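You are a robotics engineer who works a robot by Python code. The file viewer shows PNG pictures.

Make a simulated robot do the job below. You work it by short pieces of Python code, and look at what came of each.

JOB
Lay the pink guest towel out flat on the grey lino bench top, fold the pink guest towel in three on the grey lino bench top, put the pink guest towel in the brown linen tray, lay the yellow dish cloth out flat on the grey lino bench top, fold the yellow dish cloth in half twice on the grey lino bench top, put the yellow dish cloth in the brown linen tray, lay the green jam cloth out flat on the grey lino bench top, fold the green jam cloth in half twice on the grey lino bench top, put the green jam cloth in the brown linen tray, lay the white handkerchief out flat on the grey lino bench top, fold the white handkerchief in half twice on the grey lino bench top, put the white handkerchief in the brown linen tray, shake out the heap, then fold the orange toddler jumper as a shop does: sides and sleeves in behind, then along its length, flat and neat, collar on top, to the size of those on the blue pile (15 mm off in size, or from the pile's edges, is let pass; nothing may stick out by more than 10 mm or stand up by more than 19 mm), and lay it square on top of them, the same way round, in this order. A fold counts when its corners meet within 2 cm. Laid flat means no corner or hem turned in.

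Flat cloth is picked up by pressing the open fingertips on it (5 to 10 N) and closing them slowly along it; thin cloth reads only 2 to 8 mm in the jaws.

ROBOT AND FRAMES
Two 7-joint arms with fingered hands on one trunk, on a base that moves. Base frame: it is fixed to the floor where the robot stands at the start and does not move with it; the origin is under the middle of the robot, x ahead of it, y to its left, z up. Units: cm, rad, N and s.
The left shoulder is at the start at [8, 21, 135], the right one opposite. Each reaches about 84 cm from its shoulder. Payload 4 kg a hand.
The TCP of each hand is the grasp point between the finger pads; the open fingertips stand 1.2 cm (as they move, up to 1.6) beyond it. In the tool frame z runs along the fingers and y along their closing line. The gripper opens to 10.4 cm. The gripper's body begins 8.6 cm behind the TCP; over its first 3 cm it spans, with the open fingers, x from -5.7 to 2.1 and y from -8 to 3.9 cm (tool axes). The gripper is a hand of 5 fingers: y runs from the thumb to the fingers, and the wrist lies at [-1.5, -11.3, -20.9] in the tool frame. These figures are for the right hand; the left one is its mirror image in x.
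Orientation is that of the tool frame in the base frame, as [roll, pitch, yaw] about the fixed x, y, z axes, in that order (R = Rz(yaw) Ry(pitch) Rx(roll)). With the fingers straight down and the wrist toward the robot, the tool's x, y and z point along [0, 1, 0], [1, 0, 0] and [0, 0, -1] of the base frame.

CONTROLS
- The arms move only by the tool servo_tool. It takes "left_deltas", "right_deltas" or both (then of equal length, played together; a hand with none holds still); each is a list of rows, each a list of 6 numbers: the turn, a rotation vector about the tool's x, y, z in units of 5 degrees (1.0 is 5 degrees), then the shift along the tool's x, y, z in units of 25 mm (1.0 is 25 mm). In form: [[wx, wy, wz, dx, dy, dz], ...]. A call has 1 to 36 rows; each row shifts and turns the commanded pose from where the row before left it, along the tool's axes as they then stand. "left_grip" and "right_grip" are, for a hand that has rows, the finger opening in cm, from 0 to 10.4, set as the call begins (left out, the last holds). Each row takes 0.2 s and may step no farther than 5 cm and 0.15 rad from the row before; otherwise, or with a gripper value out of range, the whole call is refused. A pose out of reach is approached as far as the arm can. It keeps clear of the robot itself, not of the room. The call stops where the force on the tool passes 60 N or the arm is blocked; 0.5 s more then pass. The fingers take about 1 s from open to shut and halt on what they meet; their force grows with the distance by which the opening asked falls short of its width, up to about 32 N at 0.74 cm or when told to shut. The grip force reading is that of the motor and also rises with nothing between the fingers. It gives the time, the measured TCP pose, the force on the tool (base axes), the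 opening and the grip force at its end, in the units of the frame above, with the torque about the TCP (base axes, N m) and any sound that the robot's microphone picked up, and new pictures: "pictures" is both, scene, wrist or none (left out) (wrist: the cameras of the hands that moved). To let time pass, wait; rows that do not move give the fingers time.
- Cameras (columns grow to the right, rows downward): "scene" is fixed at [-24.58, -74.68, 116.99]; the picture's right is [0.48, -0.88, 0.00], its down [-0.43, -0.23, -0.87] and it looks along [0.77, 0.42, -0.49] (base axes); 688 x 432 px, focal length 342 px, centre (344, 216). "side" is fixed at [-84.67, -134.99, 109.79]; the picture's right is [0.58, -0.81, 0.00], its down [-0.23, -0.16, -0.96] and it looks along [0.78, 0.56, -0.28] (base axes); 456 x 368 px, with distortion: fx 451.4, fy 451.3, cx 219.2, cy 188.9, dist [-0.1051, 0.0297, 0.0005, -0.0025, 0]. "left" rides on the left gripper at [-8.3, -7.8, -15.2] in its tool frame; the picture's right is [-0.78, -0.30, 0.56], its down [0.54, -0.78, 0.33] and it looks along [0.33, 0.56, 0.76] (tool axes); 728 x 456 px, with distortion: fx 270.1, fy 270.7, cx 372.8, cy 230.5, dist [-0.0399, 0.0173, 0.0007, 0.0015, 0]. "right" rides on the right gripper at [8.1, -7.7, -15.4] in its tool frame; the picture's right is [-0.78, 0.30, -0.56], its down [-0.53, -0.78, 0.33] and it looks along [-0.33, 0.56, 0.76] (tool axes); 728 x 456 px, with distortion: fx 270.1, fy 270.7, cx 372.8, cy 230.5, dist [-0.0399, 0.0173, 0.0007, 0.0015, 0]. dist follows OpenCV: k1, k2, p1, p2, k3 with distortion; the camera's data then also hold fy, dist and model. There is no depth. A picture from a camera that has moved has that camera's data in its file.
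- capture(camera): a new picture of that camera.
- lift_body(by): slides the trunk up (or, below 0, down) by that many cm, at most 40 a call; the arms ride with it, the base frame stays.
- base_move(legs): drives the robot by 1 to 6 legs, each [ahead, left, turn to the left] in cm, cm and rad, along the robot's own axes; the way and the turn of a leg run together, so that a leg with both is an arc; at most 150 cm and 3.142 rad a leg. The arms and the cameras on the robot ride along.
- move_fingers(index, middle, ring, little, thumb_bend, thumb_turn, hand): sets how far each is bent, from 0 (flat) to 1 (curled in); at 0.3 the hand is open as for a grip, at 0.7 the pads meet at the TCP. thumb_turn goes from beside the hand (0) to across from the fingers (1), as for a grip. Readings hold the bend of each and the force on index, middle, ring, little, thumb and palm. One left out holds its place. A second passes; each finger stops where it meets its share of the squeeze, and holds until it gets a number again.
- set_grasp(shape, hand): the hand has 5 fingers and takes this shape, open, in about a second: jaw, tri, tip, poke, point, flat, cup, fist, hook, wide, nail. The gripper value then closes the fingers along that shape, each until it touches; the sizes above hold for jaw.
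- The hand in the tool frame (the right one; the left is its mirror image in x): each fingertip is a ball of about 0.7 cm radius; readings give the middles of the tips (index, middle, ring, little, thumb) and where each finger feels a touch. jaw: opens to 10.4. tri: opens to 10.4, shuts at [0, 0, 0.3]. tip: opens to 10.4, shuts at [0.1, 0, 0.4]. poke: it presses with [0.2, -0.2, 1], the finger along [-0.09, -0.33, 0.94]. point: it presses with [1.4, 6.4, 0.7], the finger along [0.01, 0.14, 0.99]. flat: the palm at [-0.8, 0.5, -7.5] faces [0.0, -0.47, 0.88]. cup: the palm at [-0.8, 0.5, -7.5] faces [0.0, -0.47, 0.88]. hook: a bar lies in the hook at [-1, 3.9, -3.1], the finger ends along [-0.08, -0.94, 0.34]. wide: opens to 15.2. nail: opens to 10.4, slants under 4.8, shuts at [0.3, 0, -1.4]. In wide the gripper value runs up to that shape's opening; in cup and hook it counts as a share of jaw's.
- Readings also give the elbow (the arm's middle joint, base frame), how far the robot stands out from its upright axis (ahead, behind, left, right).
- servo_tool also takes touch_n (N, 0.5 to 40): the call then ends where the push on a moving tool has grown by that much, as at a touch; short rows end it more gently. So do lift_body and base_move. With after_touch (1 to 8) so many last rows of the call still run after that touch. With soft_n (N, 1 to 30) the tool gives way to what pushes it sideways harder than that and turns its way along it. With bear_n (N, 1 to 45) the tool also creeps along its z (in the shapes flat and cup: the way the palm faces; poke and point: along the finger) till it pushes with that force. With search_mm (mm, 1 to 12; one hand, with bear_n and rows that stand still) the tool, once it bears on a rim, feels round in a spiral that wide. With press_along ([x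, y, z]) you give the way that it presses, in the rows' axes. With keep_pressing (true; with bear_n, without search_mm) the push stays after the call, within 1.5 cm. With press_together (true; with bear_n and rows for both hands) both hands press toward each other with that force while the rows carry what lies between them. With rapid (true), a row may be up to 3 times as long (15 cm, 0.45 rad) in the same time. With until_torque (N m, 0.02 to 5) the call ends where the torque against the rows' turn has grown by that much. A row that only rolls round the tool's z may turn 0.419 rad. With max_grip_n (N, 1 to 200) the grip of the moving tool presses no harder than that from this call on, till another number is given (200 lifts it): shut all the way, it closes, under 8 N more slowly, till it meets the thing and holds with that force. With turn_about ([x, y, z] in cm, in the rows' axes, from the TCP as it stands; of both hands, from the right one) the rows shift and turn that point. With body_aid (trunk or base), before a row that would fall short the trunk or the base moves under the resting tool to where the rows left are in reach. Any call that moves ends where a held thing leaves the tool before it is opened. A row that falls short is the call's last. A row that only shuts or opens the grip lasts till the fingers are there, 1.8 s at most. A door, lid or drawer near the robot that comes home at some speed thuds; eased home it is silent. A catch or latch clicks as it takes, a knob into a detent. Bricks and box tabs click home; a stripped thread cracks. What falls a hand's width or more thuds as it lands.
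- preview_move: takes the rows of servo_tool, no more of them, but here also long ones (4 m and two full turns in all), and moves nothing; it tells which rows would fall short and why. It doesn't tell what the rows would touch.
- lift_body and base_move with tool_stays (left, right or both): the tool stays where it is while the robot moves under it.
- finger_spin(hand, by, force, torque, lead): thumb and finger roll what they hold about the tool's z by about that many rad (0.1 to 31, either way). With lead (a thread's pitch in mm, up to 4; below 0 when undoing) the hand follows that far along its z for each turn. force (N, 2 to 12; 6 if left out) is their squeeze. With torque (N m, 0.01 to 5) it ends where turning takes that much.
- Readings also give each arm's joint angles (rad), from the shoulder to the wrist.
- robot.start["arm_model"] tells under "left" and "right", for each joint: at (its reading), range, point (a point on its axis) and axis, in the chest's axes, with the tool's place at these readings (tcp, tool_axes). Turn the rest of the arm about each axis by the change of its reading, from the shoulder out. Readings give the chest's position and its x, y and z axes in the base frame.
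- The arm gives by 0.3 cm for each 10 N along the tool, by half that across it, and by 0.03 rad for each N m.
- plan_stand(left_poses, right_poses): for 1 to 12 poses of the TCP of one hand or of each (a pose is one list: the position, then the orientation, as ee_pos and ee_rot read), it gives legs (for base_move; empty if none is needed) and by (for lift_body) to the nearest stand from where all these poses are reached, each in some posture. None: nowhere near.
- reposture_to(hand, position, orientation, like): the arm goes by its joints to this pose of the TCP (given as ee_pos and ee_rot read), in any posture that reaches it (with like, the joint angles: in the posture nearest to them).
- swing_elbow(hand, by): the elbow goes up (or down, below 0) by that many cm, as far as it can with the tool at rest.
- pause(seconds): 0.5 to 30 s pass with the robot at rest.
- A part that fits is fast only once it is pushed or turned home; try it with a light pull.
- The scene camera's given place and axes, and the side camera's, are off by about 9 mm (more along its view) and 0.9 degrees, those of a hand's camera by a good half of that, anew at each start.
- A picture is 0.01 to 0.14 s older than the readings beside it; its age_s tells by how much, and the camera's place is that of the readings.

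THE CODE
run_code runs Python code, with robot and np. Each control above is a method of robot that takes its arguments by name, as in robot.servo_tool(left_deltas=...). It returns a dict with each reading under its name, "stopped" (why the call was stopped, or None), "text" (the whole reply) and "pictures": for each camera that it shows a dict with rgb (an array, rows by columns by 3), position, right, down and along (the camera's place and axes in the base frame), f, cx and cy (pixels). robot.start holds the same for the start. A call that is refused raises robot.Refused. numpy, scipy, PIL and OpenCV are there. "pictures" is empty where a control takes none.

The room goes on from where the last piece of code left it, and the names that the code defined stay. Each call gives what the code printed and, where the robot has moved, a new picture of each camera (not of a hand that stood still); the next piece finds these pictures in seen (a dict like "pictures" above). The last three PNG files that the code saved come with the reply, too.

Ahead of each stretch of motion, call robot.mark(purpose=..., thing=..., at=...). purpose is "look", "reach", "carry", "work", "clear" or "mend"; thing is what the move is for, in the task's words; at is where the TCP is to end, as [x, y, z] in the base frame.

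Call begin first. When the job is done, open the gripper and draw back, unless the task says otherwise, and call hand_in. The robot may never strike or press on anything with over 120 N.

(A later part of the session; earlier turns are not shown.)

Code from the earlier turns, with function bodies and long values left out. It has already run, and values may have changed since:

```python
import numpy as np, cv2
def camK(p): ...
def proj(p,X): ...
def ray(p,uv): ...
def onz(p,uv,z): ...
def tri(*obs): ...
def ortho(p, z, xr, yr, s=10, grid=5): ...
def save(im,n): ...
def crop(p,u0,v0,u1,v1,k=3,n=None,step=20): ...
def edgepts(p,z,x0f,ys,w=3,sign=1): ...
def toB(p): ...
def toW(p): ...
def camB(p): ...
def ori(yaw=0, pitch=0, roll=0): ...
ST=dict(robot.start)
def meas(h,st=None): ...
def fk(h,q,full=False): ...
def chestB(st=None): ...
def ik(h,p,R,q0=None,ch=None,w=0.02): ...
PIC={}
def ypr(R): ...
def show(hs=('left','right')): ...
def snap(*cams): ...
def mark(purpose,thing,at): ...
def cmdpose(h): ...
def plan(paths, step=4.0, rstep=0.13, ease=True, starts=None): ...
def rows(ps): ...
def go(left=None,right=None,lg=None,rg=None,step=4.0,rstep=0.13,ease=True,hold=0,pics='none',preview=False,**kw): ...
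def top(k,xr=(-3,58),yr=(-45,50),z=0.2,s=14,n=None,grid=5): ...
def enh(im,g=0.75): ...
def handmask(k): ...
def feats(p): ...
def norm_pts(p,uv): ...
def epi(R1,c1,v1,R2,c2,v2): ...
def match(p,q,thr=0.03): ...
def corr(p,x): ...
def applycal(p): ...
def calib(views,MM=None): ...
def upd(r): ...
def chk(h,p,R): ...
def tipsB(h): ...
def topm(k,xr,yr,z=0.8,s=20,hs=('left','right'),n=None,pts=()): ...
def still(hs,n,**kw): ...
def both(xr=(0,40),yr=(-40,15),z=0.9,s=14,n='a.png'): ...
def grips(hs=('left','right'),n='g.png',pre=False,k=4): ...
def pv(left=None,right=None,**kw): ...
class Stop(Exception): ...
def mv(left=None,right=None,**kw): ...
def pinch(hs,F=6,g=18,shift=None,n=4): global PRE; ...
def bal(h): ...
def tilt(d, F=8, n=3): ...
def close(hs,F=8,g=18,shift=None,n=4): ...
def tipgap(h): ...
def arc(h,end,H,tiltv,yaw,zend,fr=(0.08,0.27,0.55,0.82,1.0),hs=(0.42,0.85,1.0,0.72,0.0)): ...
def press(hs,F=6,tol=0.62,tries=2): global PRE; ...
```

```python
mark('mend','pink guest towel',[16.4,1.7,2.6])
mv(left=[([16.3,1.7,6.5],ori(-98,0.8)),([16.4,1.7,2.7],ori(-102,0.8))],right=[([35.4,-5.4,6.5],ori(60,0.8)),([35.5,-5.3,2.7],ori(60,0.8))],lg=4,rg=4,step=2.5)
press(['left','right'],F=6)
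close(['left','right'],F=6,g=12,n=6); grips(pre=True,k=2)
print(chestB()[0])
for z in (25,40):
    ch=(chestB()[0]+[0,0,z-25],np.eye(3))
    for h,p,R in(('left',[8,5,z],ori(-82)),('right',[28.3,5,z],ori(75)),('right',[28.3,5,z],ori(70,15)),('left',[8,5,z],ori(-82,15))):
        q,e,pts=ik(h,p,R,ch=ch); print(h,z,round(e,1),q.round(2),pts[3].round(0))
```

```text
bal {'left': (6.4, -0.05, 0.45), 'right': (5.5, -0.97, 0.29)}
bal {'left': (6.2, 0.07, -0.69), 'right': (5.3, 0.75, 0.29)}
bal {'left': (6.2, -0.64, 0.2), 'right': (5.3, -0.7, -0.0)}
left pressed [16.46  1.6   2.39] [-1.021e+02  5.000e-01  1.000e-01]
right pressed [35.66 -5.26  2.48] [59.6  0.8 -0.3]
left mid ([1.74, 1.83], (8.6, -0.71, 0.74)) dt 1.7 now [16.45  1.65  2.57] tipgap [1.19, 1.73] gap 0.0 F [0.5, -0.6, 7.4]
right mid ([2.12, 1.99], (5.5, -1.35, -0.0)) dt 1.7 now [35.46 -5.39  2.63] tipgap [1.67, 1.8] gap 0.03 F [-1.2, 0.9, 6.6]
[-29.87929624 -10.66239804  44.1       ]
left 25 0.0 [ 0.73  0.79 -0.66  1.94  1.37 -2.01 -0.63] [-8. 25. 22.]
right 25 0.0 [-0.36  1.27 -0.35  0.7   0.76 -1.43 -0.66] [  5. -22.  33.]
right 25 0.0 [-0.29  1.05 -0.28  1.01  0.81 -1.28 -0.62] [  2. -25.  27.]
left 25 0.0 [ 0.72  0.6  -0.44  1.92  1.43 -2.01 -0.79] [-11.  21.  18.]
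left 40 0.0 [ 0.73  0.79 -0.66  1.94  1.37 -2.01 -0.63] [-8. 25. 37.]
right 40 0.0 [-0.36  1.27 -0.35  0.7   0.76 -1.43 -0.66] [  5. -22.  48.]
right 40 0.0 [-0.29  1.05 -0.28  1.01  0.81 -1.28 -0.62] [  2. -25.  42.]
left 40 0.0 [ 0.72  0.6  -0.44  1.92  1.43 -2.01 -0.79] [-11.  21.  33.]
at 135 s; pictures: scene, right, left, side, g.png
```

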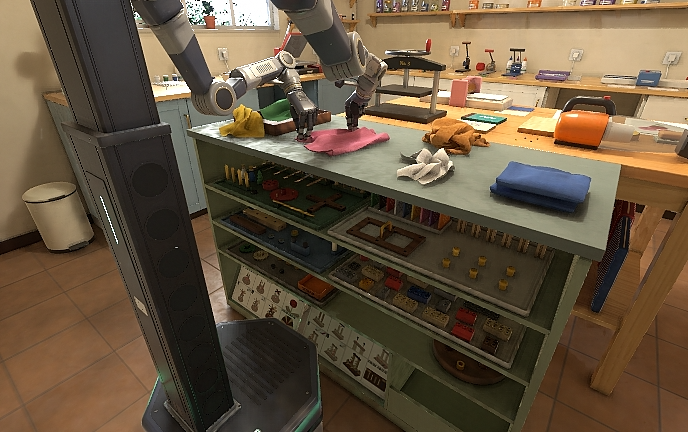

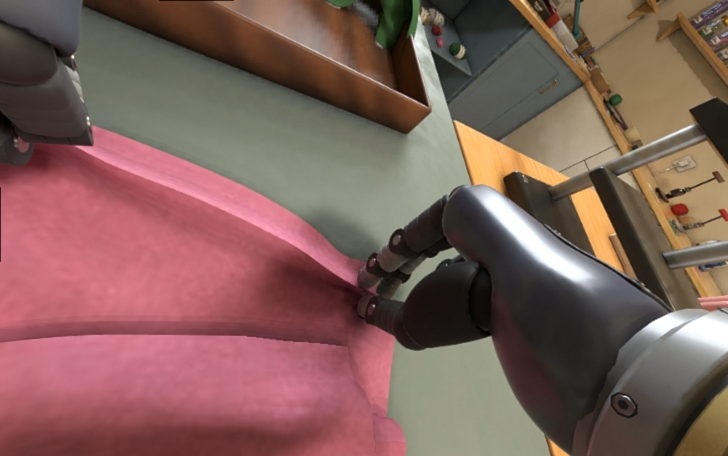

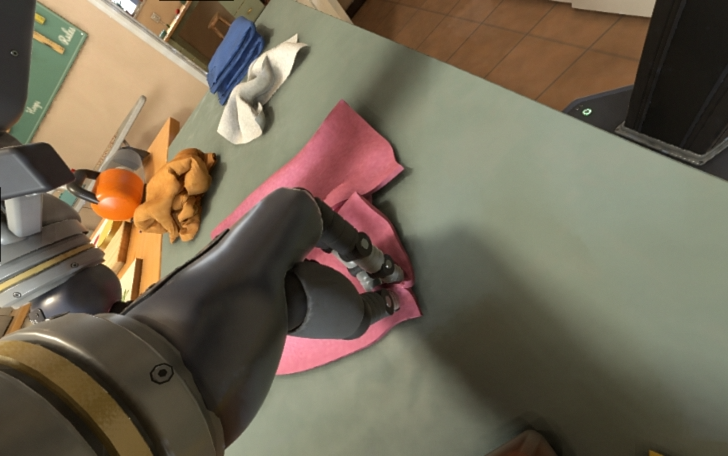

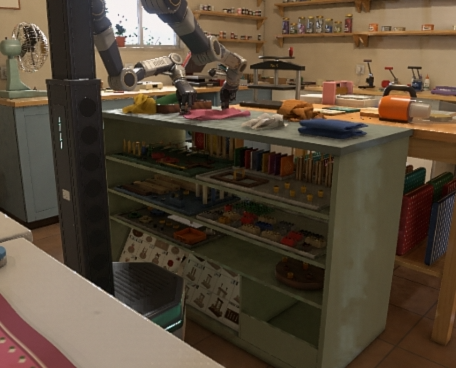

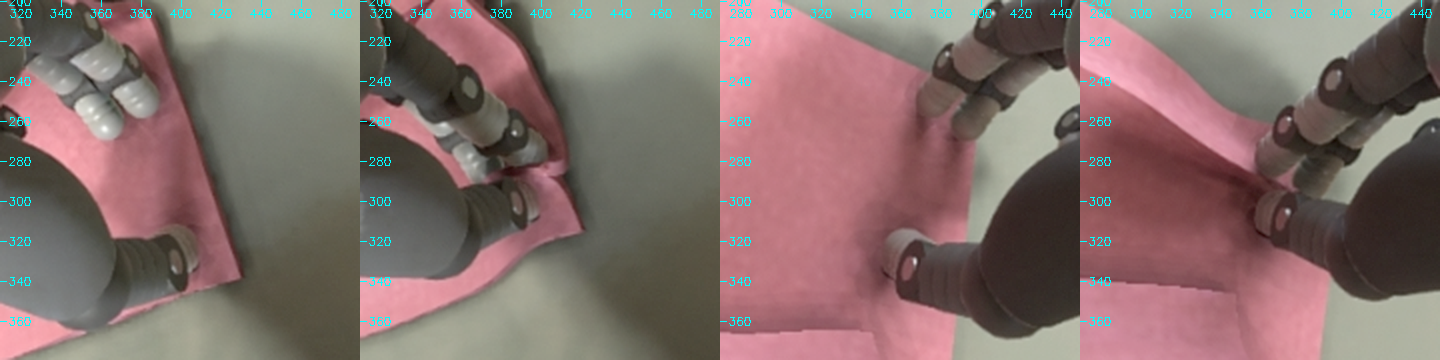

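```python
def press(hs,F=6,tol=0.78,tries=1):
    still(hs,4,bear_n=F)
    for i in range(tries):
        b={h:bal(h) for h in hs}; print('bal',b)
        d={h:float(np.clip(1.0*(b[h][1]+0.1),-1.2,1.2)) for h in hs if abs(b[h][1]+0.1)>tol}
        if not d: break
        tilt(d,F,2)
    else: print('bal',{h:bal(h) for h in hs})
    snap(*hs); global PRE; PRE={h:PIC[h] for h in hs}
    for h in hs: print(h,'pressed',meas(h)[0].round(2),ypr(meas(h)[1]).round(1).tolist())
np.set_printoptions(suppress=True)
mark('mend','pink guest towel',[9.5,4,40])
mv(left=[([15,1.5,8],ori(-98,0)),([11,2,17],ori(-86,0)),([9.5,4,24],ori(-80,0))],right=[([34.4,-4,8],ori(62,0)),([31.3,1,17],ori(68,0)),([29.8,4,24],ori(72,0))],step=3)
upd(robot.lift_body(by=16.5)); show(); print(tipgap('left'),tipgap('right'))
snap('left','right','scene','side'); save(np.hstack([crop(PIC['scene'],230,0,410,180,4),crop(PIC['side'],130,0,274,144,5)]),'a.png')
```

```text
left p [ 9.63  4.04 40.31] ypr [-79.9   0.2  -0.3] F [ 0.  -0.3 -0.7] gap 0.0 gf 11.8 ff [0.0, 0.0, 0.1, 0.0, 0.0, 0.1] elb [-7. 23. 37.]
right p [29.99  4.03 39.98] ypr [72.1 -0.2  0.3] F [-0.3 -0.1 -0.5] gap 0.03 gf 11.2 ff [0.0, 0.0, 0.1, 0.0, 0.1, 0.0] elb [  5. -23.  49.]
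[1.54, 1.73] [0.66, 1.27]
at 141 s; pictures: scene, right, left, side, a.png
```

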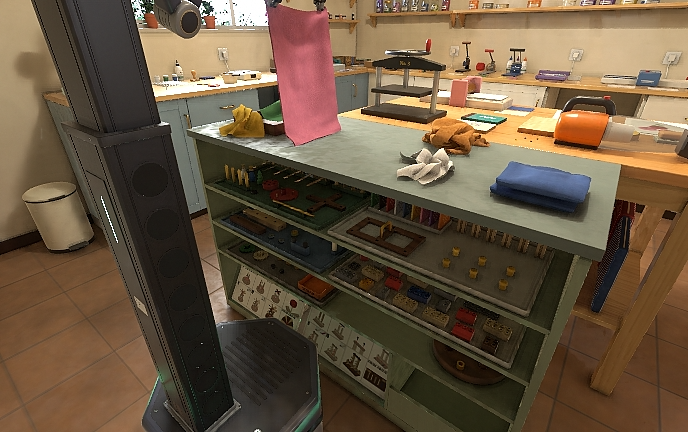

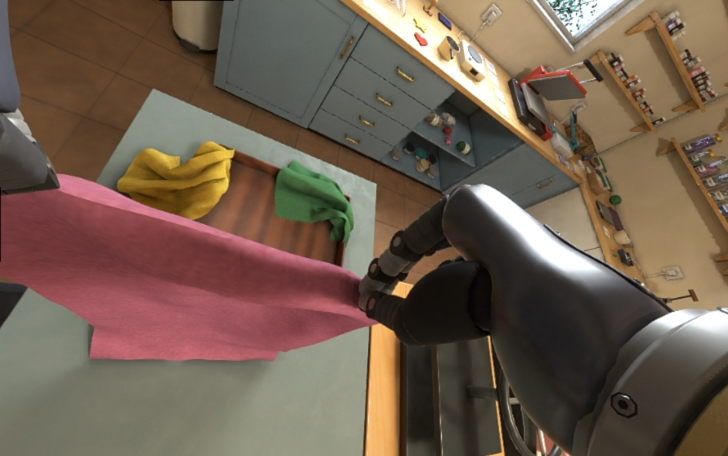

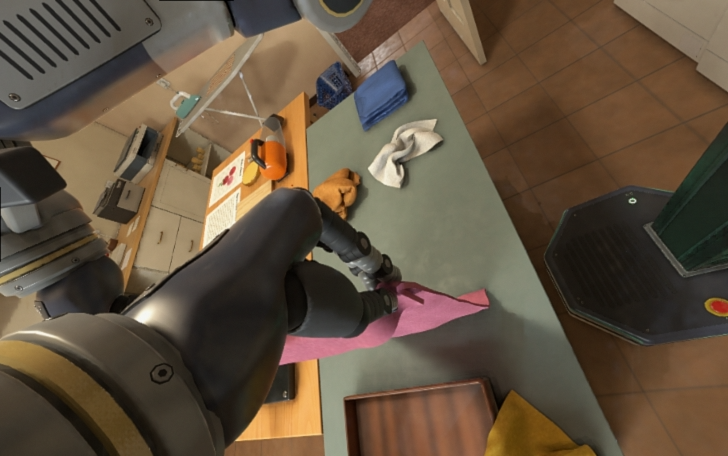

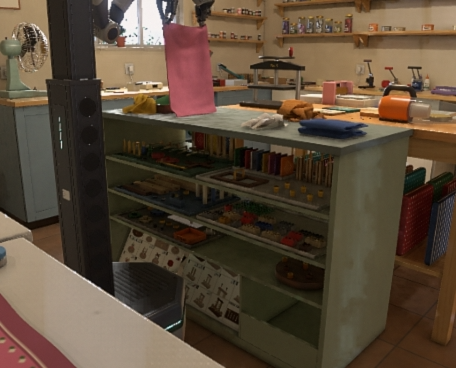

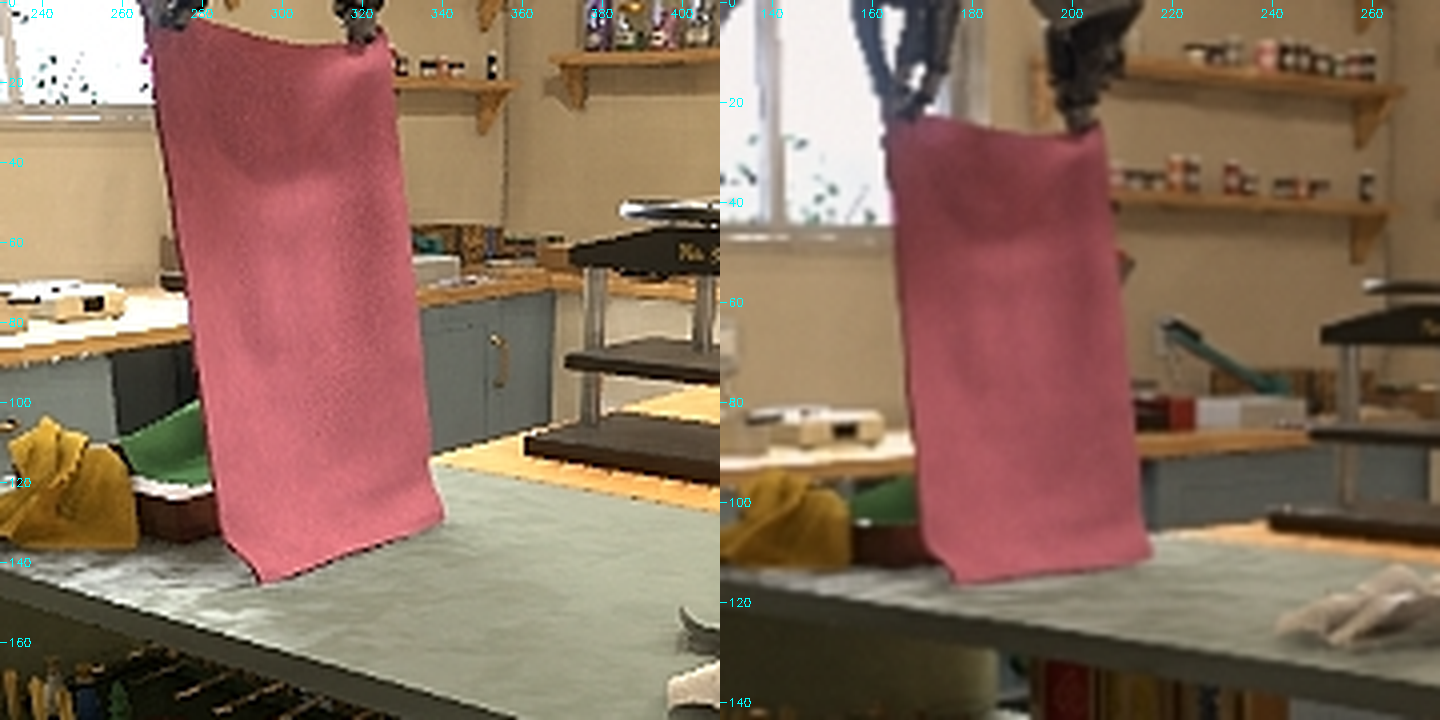

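```python
grips(); print(ST['right_fingertips'])
print([onz(PIC['right'],uv,0.9).round(1) for uv in [(90,358),(277,360)]], onz(PIC['left'],(486,290),0.9))
HI=dict(PIC)
top('right',(-3,58),(5,55),z=3,s=14,n='b.png');
```

```text
[[0.54, -0.32, 0.17], [-0.72, 0.29, 0.53], [-2.56, -0.44, -6.55], [-3.78, -0.51, -7.0], [0.14, -0.98, 0.33]]
[array([ 9.1, -2.6,  0.9]), array([34.4, -1.9,  0.9])] [ 8.87346753 -1.59725058  0.9       ]
at 141 s; pictures: g.png, b.png
```

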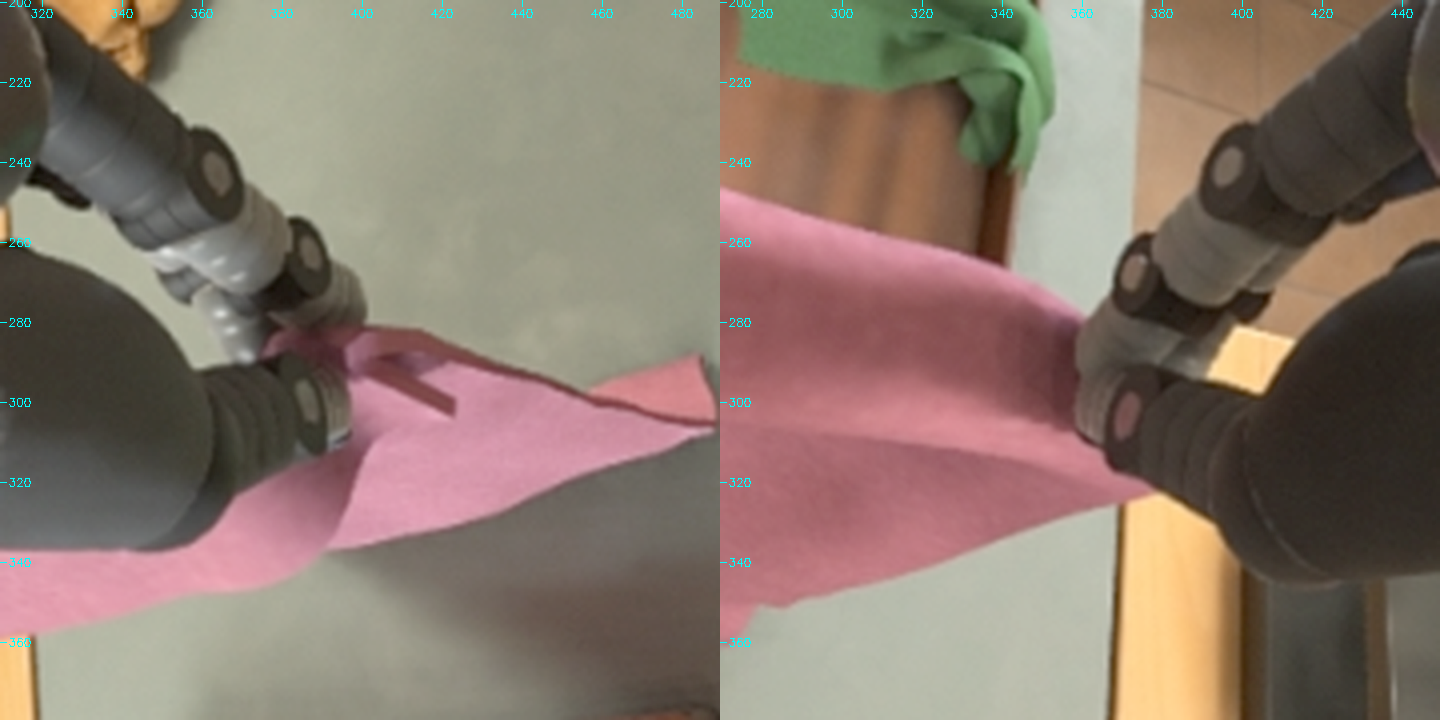

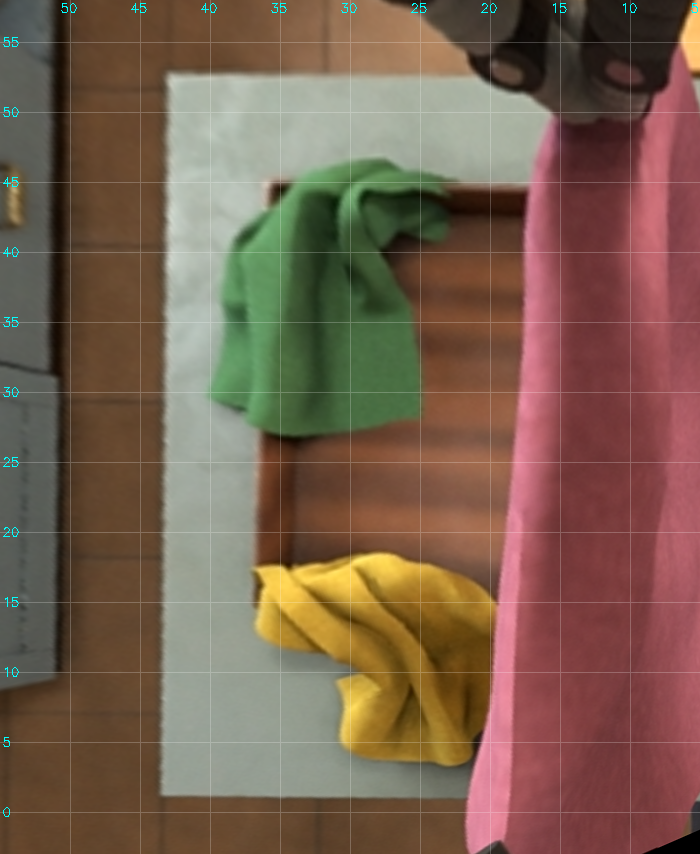

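```python
mark('mend','pink guest towel',[9.5,-31,8.5])
w=[(7,43,0),(8.5,42.5,0),(5,39,0),(-6,29,0),(-18,18,-5),(-26,11.5,-10),(-31,8.5,-12)]
mv(left=[([9.6,y,z],ori(-80,t)) for y,z,t in w],right=[([29.9,y,z],ori(72+min(6,max(0,-y/4)),-t)) for y,z,t in w],step=2.8); show(); print(tipgap('left'),tipgap('right'))
snap('left','right','scene'); both((0,40),(-38,14),z=0.9,s=14)
```

```text
PREVIEW: right hand would fall short: row 20, 21, 22 (row 20: joint 4 at its end (1 is at the shoulder); short by 1.0 cm and 0.0 rad; the last pose is in reach with the trunk moved by -15.0 cm; with body_aid the robot looks for a place from which the rows are in reach)
Traceback (most recent call last):
  File "code47", line 4, in <module>
    mv(left=[([9.6,y,z],ori(-80,t)) for y,z,t in w],right=[([29.9,y,z],ori(72+min(6,max(0,-y/4)),-t)) for y,z,t in w],step=2.8); show(); print(tipgap('left'),tipgap('right'))
    ~~^^^^^^^^^^^^^^^^^^^^^^^^^^^^^^^^^^^^^^^^^^^^^^^^^^^^^^^^^^^^^^^^^^^^^^^^^^^^^^^^^^^^^^^^^^^^^^^^^^^^^^^^^^^^^^^^^^^^^^^^^
  File "code25", line 13, in mv
    if not pv(left,right,**kw): raise Stop('out of reach')
                                ^^^^^^^^^^^^^^^^^^^^^^^^^^
Stop: out of reach
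at 141 s; pictures: scene, side
```

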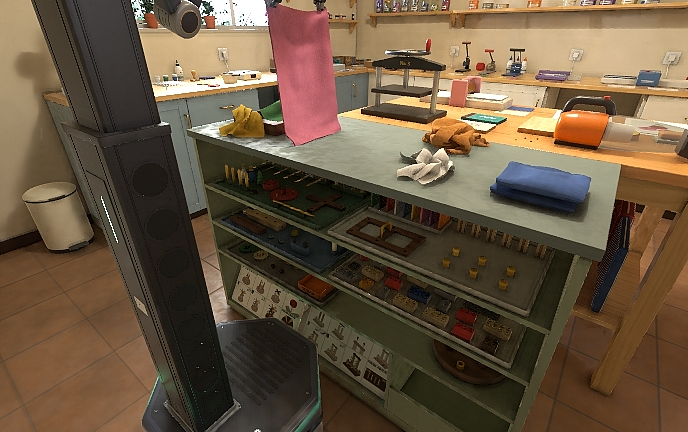

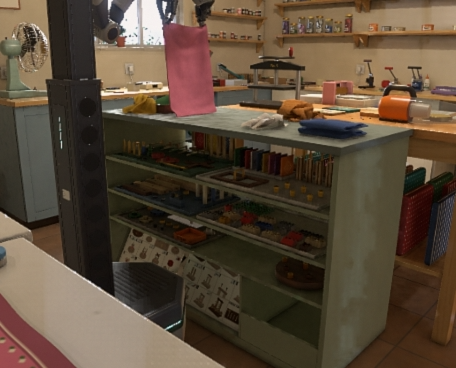

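```python
w=[(7,43,0),(8.5,42.5,0),(5,39,0),(-6,29,0),(-17,19,0)]
mv(left=[([9.6,y,z],ori(-80,t)) for y,z,t in w],right=[([29.9,y,z],ori(72+min(6,max(0,-y/4)),-t)) for y,z,t in w],step=2.8); print(tipgap('left'),tipgap('right'))
upd(robot.lift_body(by=-17,tool_stays='both')); show()
w=[(-26,11.5,-5),(-31,8.5,-8)]
mv(left=[([9.6,y,z],ori(-80,t)) for y,z,t in w],right=[([29.9,y,z],ori(78,-t)) for y,z,t in w],step=2.8); show(); print(tipgap('left'),tipgap('right'))
snap('left','right','scene'); both((0,40),(-38,14),z=0.9,s=14)
```

```text
[1.54, 1.73] [0.66, 1.27]
left p [  9.46 -16.82  18.81] ypr [-80.1  -0.3   0. ] F [-0.2 -0.8  0.6] gap 0.0 gf 11.9 ff [0.1, 0.1, 0.0, 0.0, 0.0, 0.0] elb [-1. 18. 24.]
right p [ 29.66 -17.06  19.16] ypr [76.3 -0.   0.3] F [-0.   0.2 -0.7] gap 0.03 gf 12.1 ff [0.1, 0.0, 0.0, 0.1, 0.0, 0.0] elb [  2. -34.  26.]
left p [  9.66 -31.07   8.6 ] ypr [-80.   -8.1   0.2] F [ 0.2  0.5 -0.4] gap 0.0 gf 11.2 ff [0.1, 0.0, 0.0, 0.0, 0.0, 0.0] elb [ 1.  6. 25.]
right p [ 29.95 -31.08   8.56] ypr [78.   8.1 -0.6] F [-0.2  1.1  0.2] gap 0.03 gf 11.5 ff [0.0, 0.1, 0.1, 0.0, 0.0, 0.0] elb [ -1. -39.  23.]
[1.3, 1.73] [0.69, 1.27]
at 150 s; pictures: scene, right, left, side, a.png
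```

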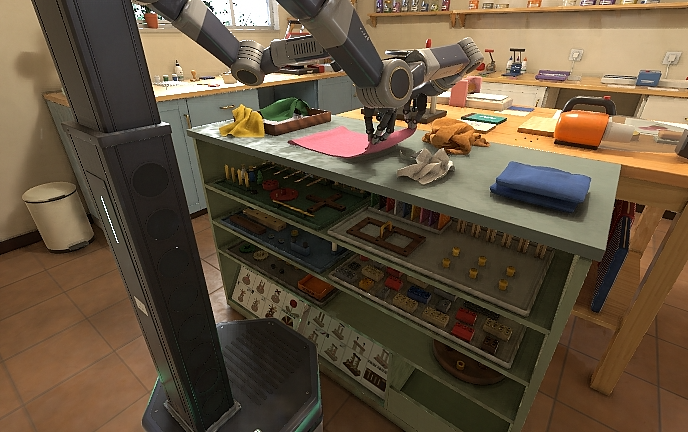

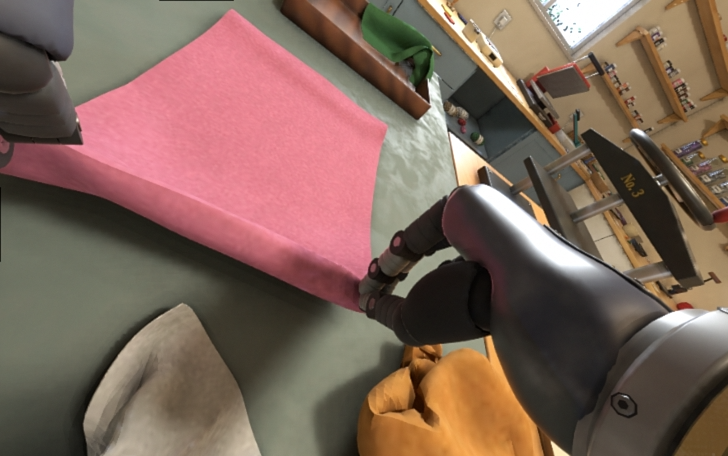

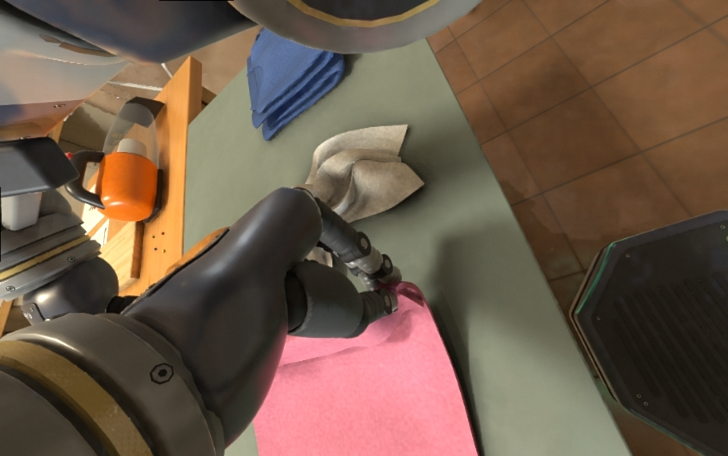

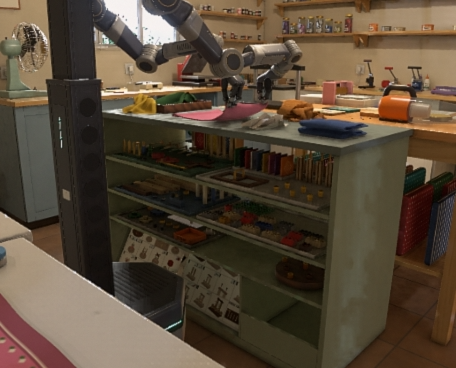

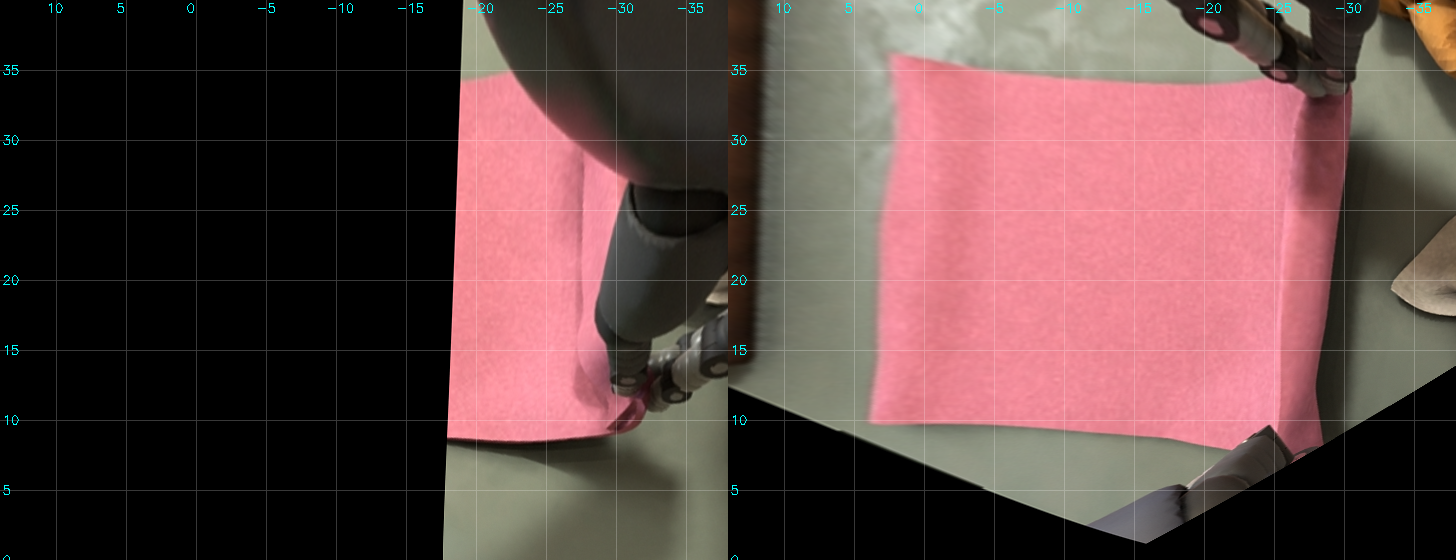

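```python
snap('side')
save(enh(crop(PIC['scene'],275,105,395,170,10),.8),'a.png'); save(enh(crop(PIC['right'],190,0,410,170,5),.8),'b.png'); save(enh(crop(PIC['side'],150,90,260,130,12),.8),'c.png')
```

```text
at 150 s; pictures: a.png, b.png, c.png
```

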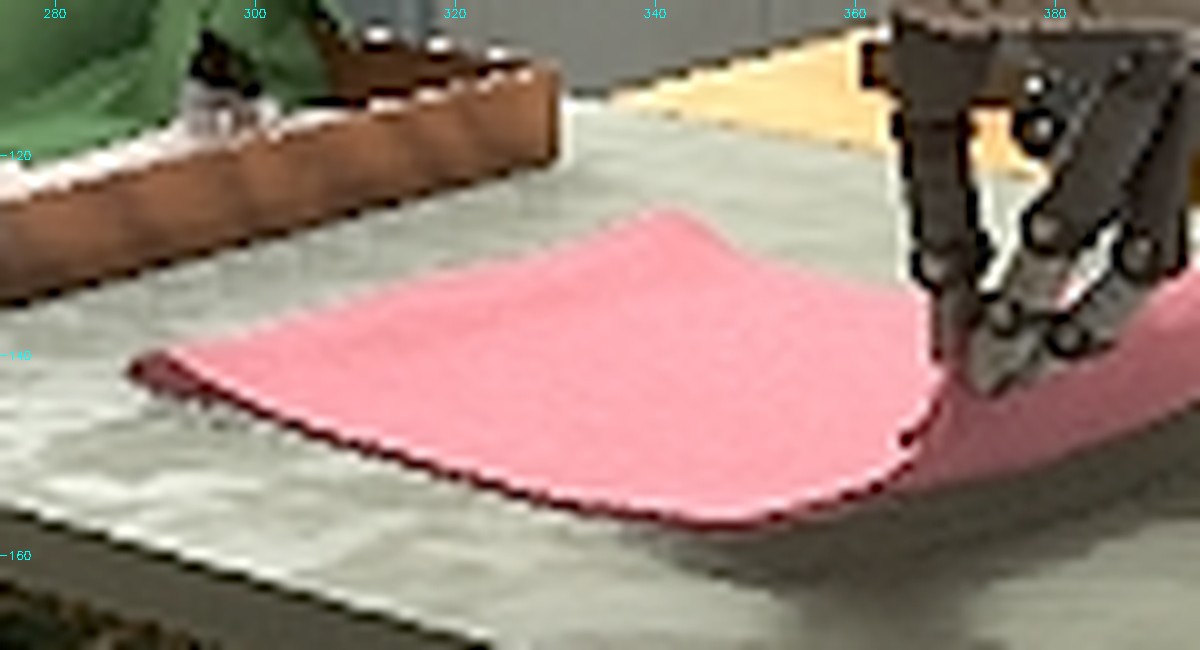

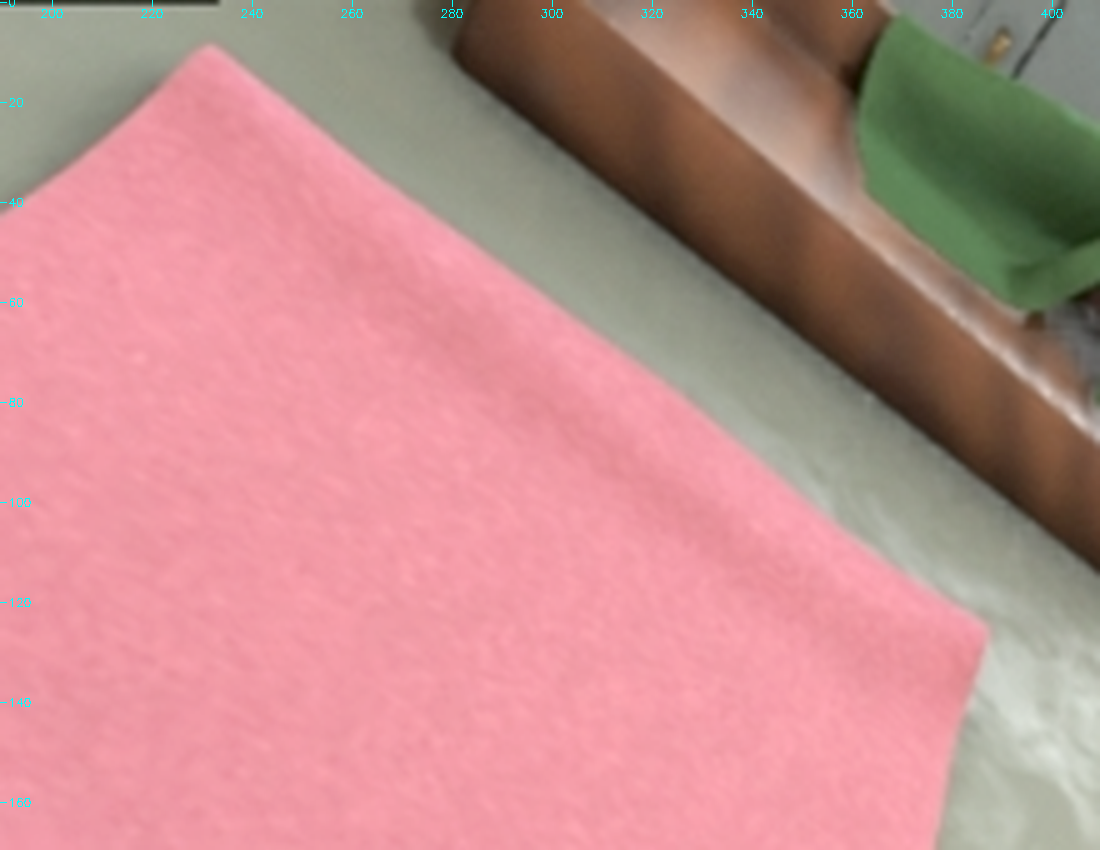

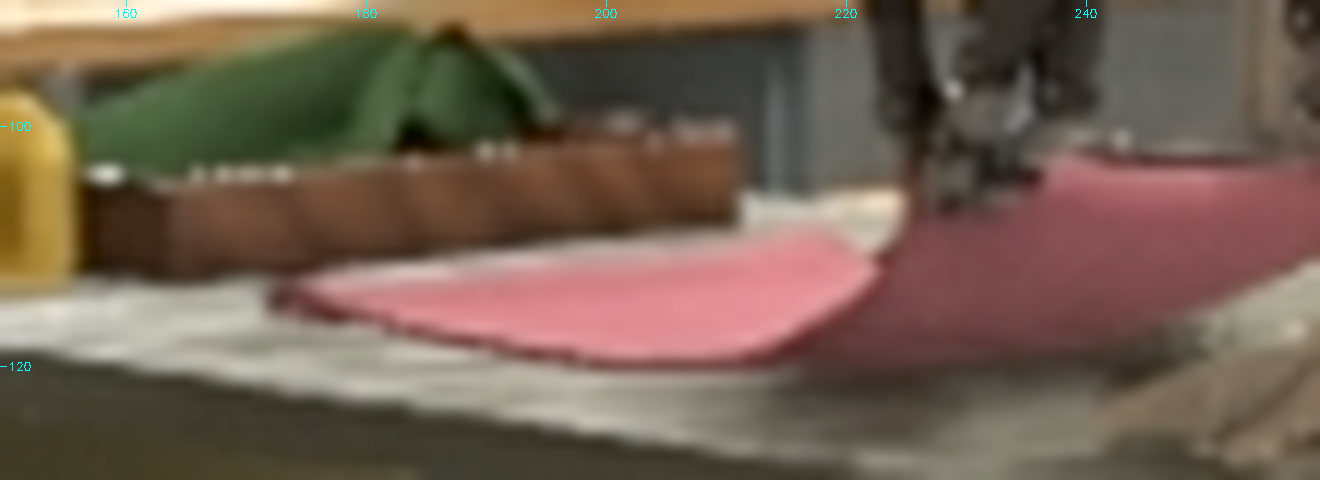

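```python
mark('mend','pink guest towel',[9.6,-33,17])
mv(left=[([9.6,-33,17],ori(-80,-4))],right=[([29.9,-33,17],ori(78,4))],step=3); print(tipgap('left'),tipgap('right'))
snap('left','right','scene'); both((0,40),(-38,14),z=0.9,s=14); save(enh(crop(PIC['scene'],275,105,395,170,10),.8),'b.png')
```

```text
[1.3, 1.73] [0.69, 1.27]
at 153 s; pictures: scene, right, left, side, a.png, b.png
```

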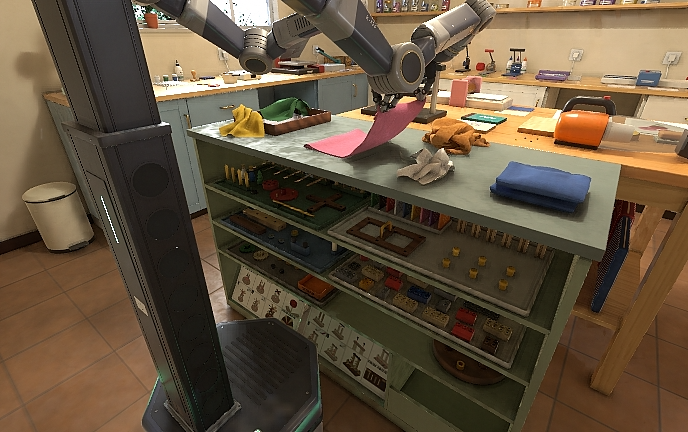

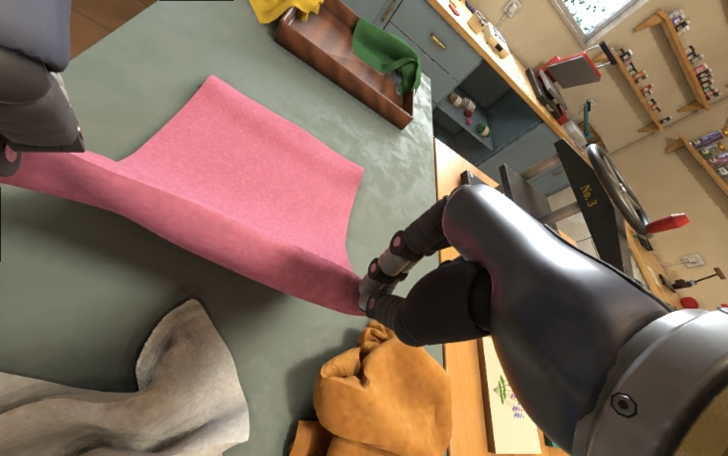

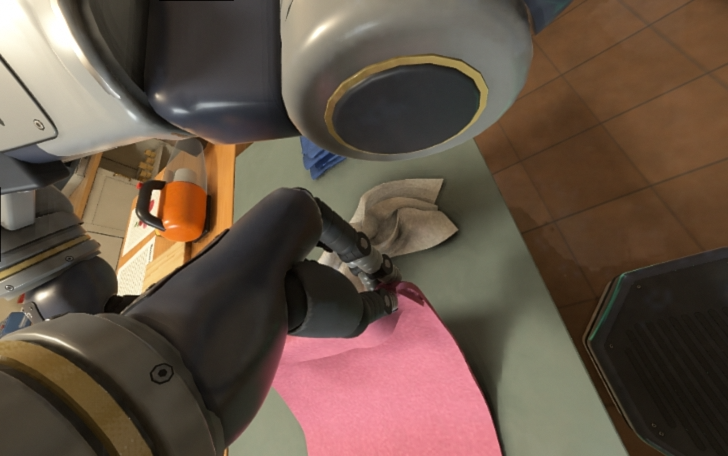

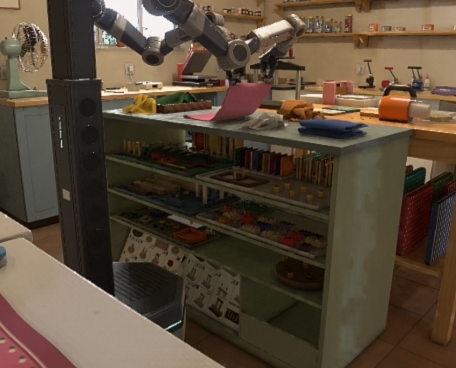

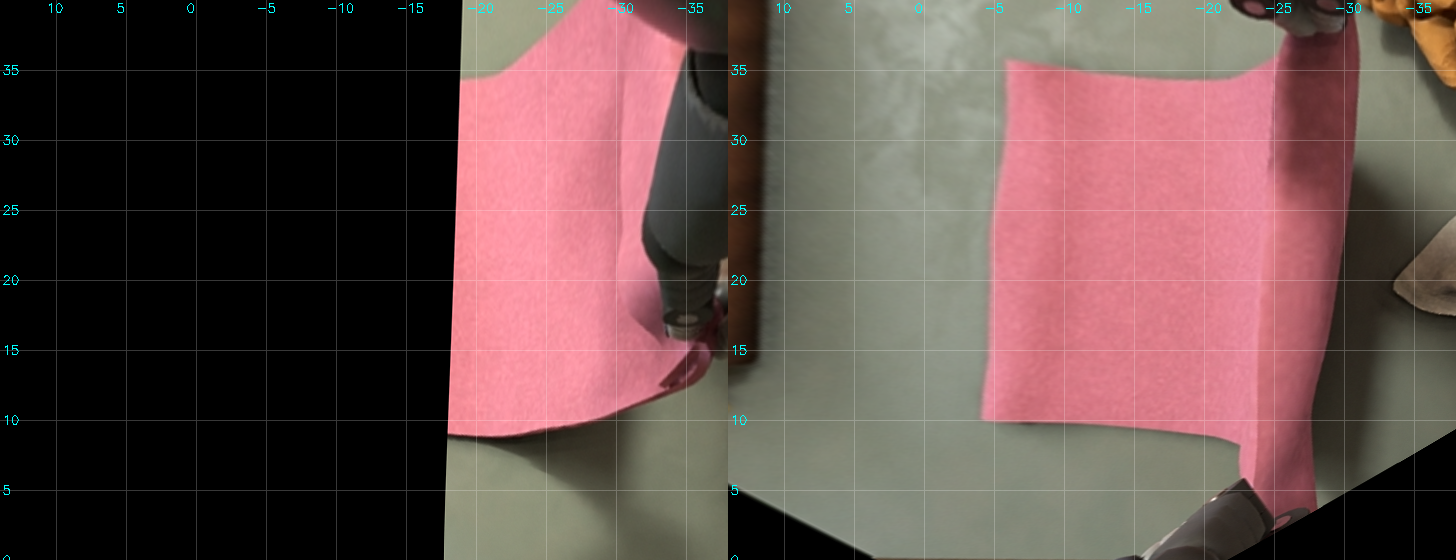

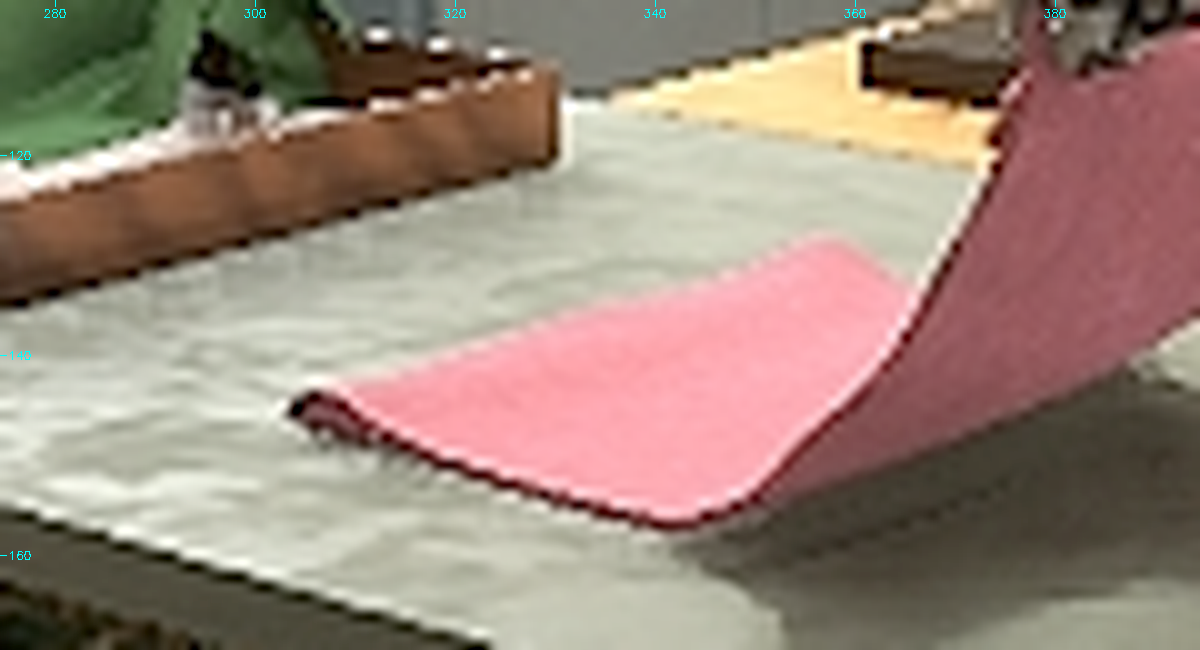

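```python
mark('mend','pink guest towel',[9.6,8,46.5])
mv(left=[([9.6,-22,24],ori(-80,0)),([9.6,0,27],ori(-80,5))],right=[([29.9,-22,24],ori(76,0)),([29.9,0,27],ori(72,0))],step=3.5)
upd(robot.lift_body(by=min(17.3,ST['trunk travel left (down, up)'][1]-0.2))); show()
mv(left=[([9.6,8,46.5],ori(-80,12))],right=[([29.9,8,46.5],ori(72,5))],step=2.5); show(); print(tipgap('left'),tipgap('right'))
snap('left','right','scene','side'); save(np.hstack([crop(PIC['scene'],230,60,350,160,7),crop(PIC['side'],130,55,230,125,10)[:700,:750]]),'a.png')
```

```text
left p [ 9.76  0.14 44.29] ypr [-80.    5.   -0.1] F [-0.5  0.5  0.1] gap 0.0 gf 12.1 ff [0.1, 0.1, 0.1, 0.1, 0.0, 0.0] elb [-6. 27. 42.]
right p [30.03  0.01 44.18] ypr [72.3  0.3  0.1] F [ 0.   0.5 -0.8] gap 0.03 gf 12.2 ff [0.1, 0.1, 0.1, 0.0, 0.0, 0.0] elb [  5. -25.  50.]
left p [ 9.32  8.09 46.44] ypr [-79.9  12.1   0.1] F [-0.2  0.1 -0.4] gap 0.0 gf 11.9 ff [0.0, 0.0, 0.0, 0.0, 0.0, 0.1] elb [-11.  32.  43.]
right p [29.8   7.9  46.65] ypr [71.8  4.7 -0.1] F [ 0.7  0.  -0.5] gap 0.03 gf 12.6 ff [0.0, 0.0, 0.0, 0.0, 0.0, 0.0] elb [  5. -21.  53.]
[1.5, 1.73] [0.69, 1.27]
at 164 s; pictures: scene, right, left, side, a.png
```

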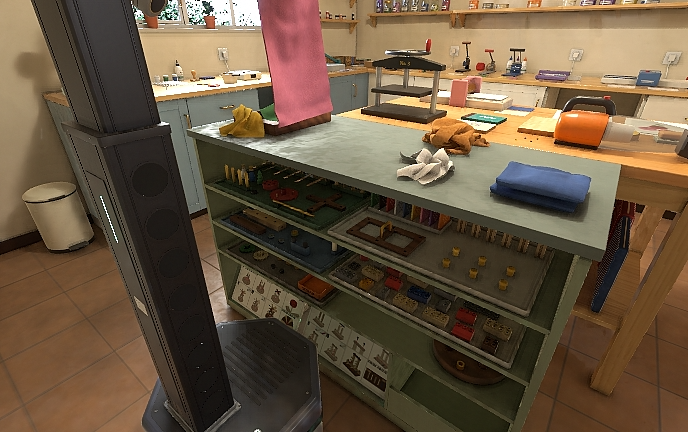

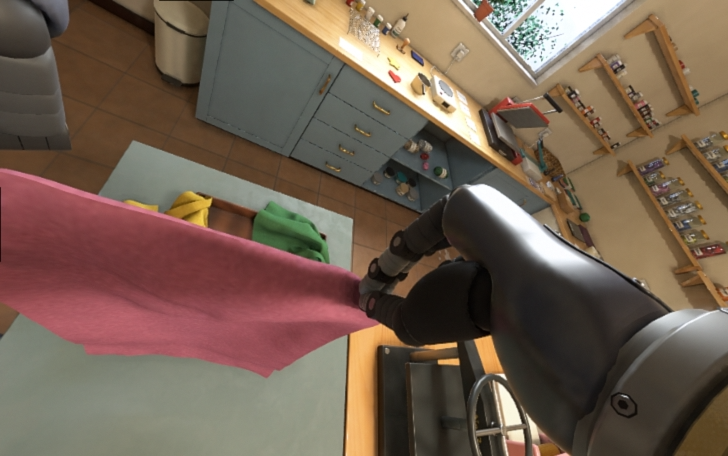

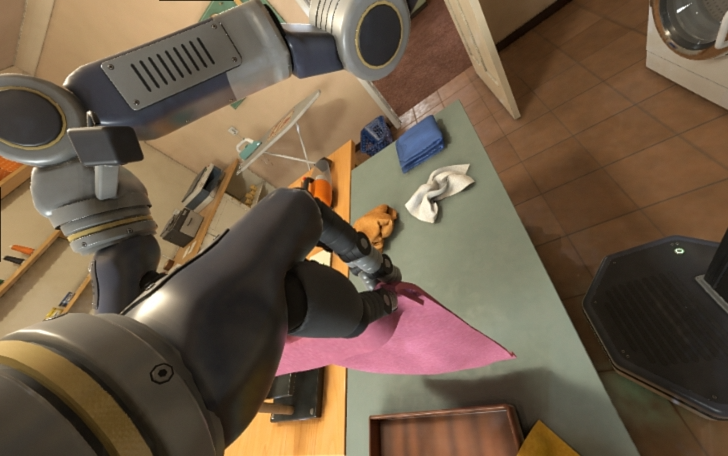

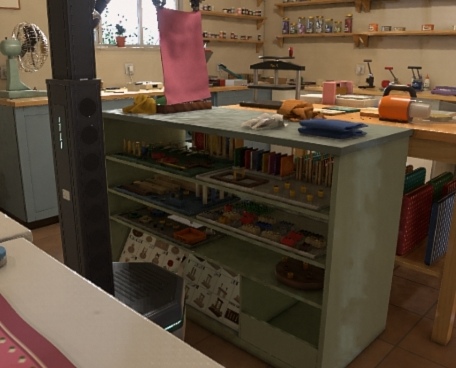

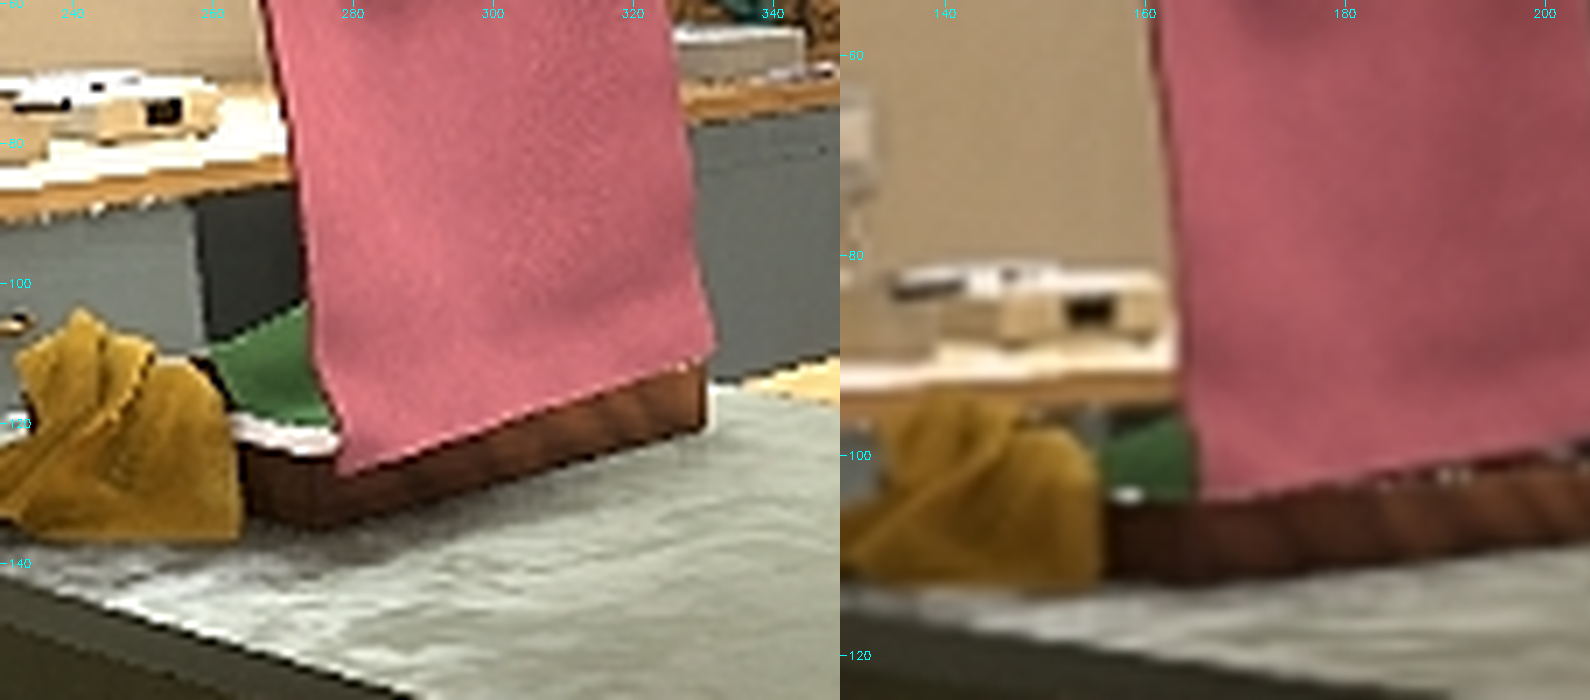

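```python
print(tri((PIC['scene'],(278,127.5)),(PIC['right'],(87,353)),(PIC['left'],(514,356))))
print(tri((PIC['scene'],(331.5,110)),(PIC['right'],(268,377))))
print(tri((PIC['right'],(87,353)),(PIC['left'],(514,356))))
```

```text
(array([9.82662989, 5.49435828, 4.38197532]), [0.19, 0.41, 0.5])
(array([34.45281028,  2.85446862,  6.14421816]), [0.58, 0.58])
(array([9.88450087, 5.52199168, 5.44230159]), [0.39, 0.39])
at 164 s; pictures: none, as the robot has not moved
```

```python
w=[(10.5,42.5,10),(9,41.0,10),(3,40.2,8),(-1.5,38,4),(-9,31,0),(-17,23,0)]
mv(left=[([9.6,y,z],ori(-80,t)) for y,z,t in w],right=[([29.9,y,z],ori(72+min(6,max(0,-y/4)),t/2)) for y,z,t in w],step=2.2); print(tipgap('left'),tipgap('right'))
snap('left','right','scene'); save(enh(crop(PIC['scene'],260,100,380,165,10),.8),'b.png')
```

```text
[1.3, 1.73] [0.64, 1.22]
at 169 s; pictures: scene, right, left, side, b.png
```

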